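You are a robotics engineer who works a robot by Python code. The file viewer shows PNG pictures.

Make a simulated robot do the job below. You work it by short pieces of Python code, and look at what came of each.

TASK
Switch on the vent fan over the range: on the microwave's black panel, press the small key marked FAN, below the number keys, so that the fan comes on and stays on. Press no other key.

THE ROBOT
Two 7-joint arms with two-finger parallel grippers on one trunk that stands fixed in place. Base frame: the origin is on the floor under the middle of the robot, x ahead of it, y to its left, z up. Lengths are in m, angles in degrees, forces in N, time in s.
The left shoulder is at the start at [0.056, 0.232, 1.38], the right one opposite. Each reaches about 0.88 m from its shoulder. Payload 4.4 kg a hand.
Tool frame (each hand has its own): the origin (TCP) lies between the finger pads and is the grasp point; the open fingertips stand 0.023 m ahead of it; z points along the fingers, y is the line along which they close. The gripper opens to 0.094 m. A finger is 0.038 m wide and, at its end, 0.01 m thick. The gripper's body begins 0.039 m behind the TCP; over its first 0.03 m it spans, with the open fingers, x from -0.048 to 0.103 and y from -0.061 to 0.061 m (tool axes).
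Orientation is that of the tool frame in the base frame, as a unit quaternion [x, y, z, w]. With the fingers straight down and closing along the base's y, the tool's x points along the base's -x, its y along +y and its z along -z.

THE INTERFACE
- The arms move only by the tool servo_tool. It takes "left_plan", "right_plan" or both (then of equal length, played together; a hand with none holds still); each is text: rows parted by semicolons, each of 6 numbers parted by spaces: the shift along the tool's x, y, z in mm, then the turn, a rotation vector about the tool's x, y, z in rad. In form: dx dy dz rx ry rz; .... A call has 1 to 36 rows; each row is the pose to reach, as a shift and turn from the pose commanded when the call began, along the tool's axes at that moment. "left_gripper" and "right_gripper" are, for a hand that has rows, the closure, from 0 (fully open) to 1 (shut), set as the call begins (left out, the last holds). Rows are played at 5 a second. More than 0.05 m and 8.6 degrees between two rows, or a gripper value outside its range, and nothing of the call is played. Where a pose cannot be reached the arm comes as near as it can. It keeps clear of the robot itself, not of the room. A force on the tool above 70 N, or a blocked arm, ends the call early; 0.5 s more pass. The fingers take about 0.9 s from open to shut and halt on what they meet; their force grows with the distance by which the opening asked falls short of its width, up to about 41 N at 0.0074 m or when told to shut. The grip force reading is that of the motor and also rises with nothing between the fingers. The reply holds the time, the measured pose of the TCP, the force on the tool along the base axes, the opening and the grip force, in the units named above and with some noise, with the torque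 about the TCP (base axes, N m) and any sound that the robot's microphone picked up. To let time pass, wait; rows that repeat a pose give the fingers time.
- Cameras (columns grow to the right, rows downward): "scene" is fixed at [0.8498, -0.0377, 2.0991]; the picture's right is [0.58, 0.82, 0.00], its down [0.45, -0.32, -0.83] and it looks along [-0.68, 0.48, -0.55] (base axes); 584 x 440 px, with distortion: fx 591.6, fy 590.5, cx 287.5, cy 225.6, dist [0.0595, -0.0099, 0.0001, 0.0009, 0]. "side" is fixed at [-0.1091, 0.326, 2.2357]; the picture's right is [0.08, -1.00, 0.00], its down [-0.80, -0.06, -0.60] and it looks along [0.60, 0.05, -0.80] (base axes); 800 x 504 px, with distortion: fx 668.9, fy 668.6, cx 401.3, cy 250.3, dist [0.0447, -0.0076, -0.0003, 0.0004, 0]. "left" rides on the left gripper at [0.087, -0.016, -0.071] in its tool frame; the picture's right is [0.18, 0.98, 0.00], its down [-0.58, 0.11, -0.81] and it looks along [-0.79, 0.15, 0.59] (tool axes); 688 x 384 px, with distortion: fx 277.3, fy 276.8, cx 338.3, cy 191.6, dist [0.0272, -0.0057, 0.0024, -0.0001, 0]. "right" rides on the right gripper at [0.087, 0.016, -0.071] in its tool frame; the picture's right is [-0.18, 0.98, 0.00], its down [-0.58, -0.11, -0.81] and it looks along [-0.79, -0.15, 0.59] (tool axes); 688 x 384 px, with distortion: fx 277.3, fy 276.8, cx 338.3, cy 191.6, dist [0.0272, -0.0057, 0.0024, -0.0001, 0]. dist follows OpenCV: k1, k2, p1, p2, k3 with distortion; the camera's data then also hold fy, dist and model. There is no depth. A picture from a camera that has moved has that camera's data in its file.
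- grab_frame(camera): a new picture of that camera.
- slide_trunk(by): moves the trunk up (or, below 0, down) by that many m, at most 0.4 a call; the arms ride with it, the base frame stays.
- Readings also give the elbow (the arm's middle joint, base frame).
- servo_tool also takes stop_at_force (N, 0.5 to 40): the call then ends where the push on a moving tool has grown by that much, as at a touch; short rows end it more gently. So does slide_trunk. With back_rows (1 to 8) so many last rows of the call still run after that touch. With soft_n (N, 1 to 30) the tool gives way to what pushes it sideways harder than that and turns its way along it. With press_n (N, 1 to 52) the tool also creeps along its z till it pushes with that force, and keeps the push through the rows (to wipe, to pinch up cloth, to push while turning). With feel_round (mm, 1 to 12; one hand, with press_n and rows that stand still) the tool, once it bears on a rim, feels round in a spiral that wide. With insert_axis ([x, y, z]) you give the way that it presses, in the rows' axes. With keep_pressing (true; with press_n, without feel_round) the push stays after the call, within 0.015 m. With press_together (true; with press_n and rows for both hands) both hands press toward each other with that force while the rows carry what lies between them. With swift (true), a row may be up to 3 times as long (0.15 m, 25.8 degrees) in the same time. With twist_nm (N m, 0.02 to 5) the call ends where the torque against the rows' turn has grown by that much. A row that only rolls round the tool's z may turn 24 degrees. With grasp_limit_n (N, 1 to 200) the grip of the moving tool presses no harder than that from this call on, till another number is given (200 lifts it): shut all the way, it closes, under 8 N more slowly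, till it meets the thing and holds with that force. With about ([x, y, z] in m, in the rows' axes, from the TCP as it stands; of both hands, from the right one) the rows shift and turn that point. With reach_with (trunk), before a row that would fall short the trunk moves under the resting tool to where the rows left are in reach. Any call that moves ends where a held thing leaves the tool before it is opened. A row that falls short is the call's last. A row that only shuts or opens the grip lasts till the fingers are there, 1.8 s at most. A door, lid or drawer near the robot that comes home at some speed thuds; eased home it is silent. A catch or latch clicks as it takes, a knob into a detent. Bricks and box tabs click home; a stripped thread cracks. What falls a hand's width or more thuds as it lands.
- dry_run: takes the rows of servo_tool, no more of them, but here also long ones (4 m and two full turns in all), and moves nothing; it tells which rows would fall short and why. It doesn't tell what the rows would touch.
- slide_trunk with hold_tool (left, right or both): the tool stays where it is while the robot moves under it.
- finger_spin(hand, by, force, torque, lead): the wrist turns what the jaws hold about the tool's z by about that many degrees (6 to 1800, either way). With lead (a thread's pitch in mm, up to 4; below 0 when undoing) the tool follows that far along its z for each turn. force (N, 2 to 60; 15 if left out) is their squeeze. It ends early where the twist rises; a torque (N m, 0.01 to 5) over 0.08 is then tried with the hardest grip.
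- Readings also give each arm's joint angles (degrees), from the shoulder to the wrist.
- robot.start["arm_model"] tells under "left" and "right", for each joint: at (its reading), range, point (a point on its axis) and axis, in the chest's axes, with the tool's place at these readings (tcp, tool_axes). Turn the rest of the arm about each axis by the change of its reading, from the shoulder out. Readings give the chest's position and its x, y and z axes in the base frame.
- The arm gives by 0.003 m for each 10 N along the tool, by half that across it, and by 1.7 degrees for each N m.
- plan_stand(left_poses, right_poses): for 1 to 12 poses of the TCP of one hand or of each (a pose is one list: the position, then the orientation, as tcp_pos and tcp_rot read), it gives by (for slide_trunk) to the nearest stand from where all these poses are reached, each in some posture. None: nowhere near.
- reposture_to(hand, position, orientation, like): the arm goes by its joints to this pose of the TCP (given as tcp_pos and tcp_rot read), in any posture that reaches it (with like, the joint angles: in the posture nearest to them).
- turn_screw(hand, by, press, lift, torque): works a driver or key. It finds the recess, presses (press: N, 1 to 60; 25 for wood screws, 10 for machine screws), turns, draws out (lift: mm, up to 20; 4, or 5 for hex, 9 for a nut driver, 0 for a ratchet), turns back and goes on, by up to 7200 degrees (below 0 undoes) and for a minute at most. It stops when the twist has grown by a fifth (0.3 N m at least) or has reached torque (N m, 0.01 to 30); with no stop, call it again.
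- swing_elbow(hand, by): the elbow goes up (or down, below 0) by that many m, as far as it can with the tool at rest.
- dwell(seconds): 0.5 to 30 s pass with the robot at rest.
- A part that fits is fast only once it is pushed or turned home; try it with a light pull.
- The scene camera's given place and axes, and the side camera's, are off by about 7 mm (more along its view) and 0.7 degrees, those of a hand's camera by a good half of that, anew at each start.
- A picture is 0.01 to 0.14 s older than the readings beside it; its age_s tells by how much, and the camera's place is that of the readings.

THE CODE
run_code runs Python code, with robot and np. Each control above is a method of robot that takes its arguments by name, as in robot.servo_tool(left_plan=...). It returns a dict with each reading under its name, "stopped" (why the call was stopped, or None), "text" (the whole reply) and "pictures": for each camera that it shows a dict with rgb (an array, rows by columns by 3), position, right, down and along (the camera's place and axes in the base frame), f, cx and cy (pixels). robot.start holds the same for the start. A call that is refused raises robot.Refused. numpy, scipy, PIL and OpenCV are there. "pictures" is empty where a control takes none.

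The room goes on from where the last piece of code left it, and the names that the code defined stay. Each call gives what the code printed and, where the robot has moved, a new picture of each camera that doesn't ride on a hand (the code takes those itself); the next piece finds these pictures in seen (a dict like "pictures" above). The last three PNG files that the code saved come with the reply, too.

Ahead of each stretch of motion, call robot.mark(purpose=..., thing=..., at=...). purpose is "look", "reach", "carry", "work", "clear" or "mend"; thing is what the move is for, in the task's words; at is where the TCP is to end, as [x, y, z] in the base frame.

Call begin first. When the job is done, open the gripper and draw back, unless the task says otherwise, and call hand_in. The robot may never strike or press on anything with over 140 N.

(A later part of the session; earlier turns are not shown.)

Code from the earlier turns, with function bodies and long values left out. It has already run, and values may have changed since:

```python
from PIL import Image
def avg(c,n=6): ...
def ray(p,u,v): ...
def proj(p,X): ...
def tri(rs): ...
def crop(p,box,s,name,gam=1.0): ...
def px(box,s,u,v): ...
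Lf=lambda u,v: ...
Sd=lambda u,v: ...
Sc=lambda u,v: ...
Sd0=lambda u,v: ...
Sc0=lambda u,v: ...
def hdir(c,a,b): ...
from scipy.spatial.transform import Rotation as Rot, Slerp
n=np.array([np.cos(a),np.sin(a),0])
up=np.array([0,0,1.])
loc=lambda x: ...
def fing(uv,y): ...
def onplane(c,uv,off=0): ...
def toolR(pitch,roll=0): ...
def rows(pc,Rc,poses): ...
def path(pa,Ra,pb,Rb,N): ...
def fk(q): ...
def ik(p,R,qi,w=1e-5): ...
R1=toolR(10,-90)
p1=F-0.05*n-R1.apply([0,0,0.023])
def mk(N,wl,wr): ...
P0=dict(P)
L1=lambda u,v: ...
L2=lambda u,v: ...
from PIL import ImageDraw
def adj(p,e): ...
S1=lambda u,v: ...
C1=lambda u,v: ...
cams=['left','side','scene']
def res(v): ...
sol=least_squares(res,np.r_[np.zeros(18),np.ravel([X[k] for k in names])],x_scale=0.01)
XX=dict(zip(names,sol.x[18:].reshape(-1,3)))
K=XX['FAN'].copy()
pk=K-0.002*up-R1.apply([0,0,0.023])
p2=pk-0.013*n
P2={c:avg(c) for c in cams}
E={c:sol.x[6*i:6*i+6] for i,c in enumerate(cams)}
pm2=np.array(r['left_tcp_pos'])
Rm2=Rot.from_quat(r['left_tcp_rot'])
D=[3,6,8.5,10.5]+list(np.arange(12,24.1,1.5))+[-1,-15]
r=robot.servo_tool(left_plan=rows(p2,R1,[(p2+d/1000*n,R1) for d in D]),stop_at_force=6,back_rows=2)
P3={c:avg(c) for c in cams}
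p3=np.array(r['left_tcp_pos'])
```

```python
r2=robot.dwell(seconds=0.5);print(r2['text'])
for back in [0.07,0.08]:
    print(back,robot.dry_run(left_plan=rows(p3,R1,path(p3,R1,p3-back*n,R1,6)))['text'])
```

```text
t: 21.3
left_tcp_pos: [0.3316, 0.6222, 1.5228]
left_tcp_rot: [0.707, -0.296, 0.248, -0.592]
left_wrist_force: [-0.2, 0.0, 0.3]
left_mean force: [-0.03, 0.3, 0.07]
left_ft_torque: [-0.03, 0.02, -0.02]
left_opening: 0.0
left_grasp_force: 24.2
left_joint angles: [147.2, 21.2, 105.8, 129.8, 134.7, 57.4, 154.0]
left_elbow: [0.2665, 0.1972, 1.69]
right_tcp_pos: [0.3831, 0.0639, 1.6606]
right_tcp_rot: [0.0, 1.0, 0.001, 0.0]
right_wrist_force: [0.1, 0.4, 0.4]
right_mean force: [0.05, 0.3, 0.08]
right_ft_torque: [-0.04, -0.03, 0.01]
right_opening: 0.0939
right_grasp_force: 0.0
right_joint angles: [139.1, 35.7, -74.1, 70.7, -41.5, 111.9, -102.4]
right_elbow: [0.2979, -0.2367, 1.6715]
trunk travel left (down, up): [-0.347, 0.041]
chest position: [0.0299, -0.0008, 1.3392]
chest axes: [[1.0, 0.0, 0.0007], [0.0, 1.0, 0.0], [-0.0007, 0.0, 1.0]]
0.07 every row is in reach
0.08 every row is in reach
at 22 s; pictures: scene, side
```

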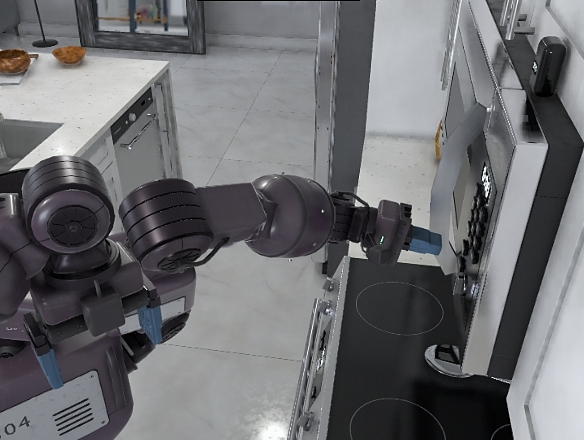

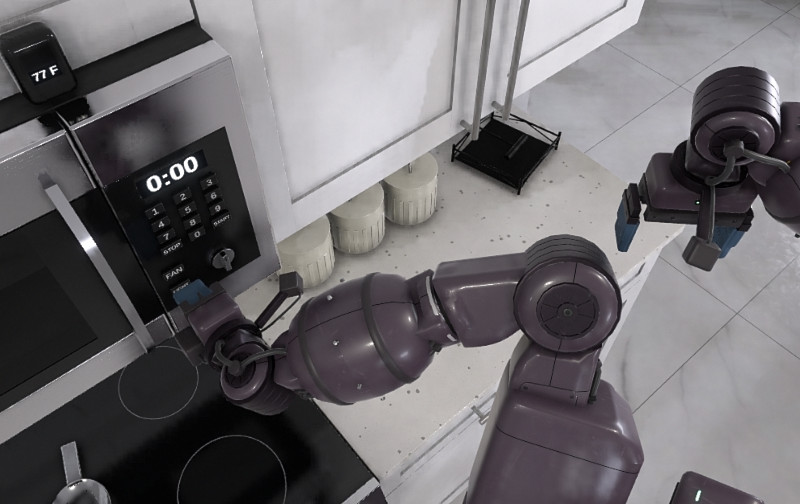

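```python
p4=p3-0.075*n
robot.mark(purpose='clear',thing='FAN key',at=p4.round(4).tolist())
r=robot.servo_tool(left_plan=rows(p3,R1,path(p3,R1,p4,R1,6)),left_gripper=0)
print(r['text'])
crop(avg('left',3),(0,0,688,384),2,'a.png',0.8)
```

```text
t: 23.8
left_tcp_pos: [0.2781, 0.5698, 1.5249]
left_tcp_rot: [0.708, -0.293, 0.246, -0.594]
left_wrist_force: [-0.5, -0.2, 0.3]
left_ft_torque: [0.02, 0.0, 0.01]
left_opening: 0.0939
left_grasp_force: 0.1
left_joint angles: [152.7, 15.1, 100.1, 140.8, 129.5, 60.3, 151.5]
left_elbow: [0.2366, 0.1507, 1.7004]
right_tcp_pos: [0.383, 0.0637, 1.6606]
right_tcp_rot: [0.0, 1.0, 0.001, 0.0]
right_wrist_force: [-1.3, -0.1, 0.0]
right_ft_torque: [0.0, -0.03, 0.01]
right_opening: 0.0939
right_grasp_force: 0.1
right_joint angles: [139.1, 35.7, -74.1, 70.7, -41.5, 111.9, -102.4]
right_elbow: [0.2979, -0.2367, 1.6715]
left joints allow a turn about the tool's z of: [0.0, 0.0]
trunk travel left (down, up): [-0.347, 0.041]
chest position: [0.0299, -0.001, 1.3392]
chest axes: [[1.0, 0.0, 0.0008], [0.0, 1.0, 0.0001], [-0.0008, -0.0001, 1.0]]
at 25 s; pictures: scene, side, a.png
```

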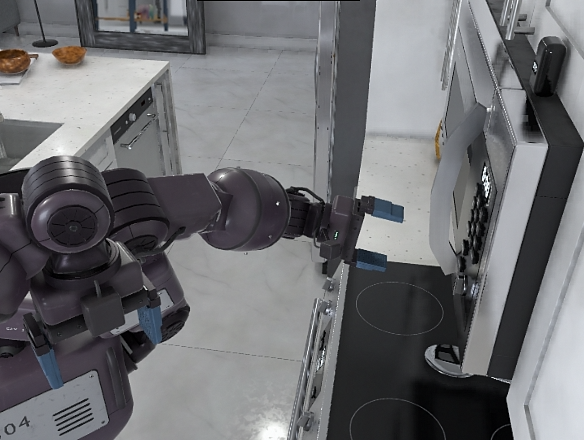

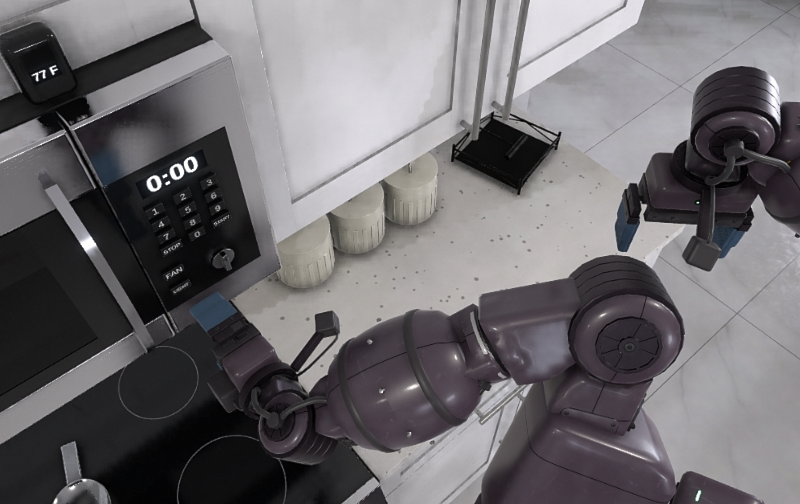

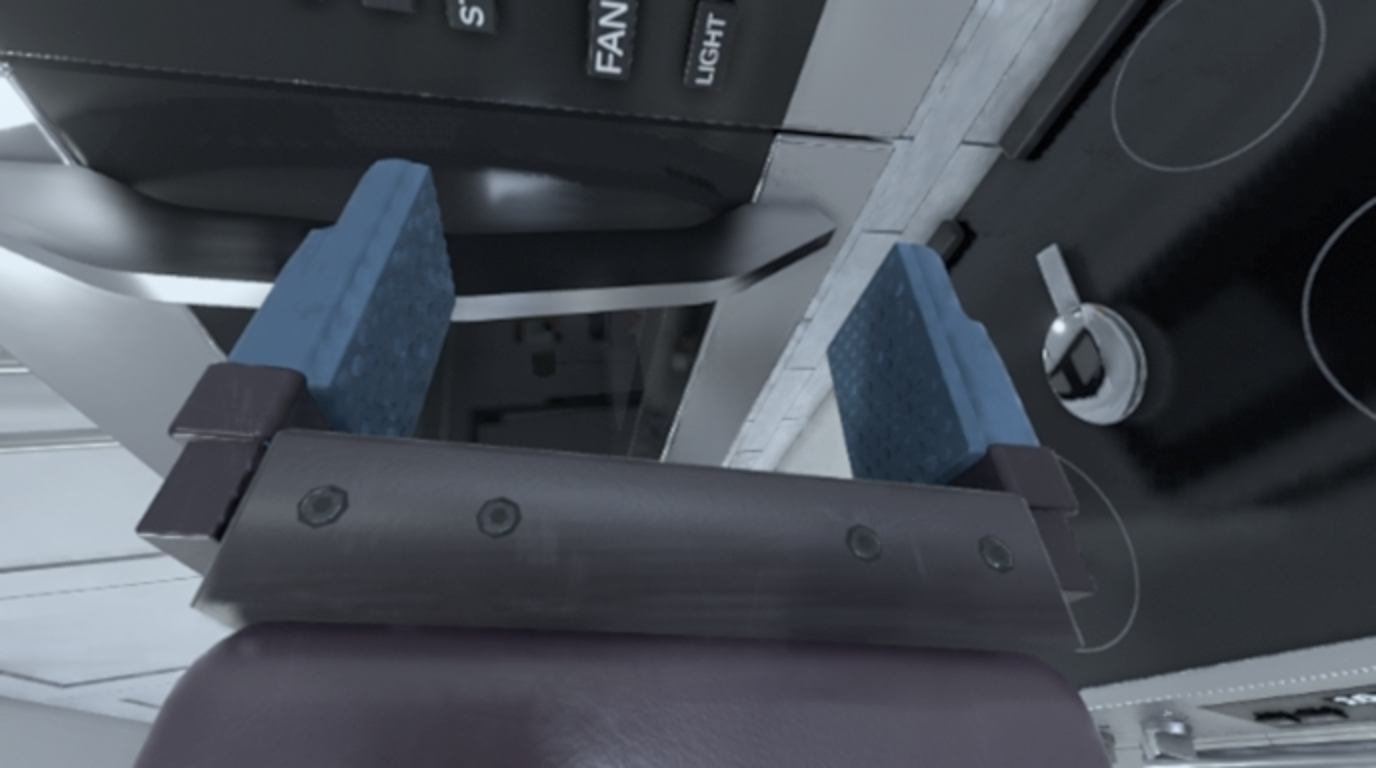

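Request:
hand_in()

```text
Handed in.
```

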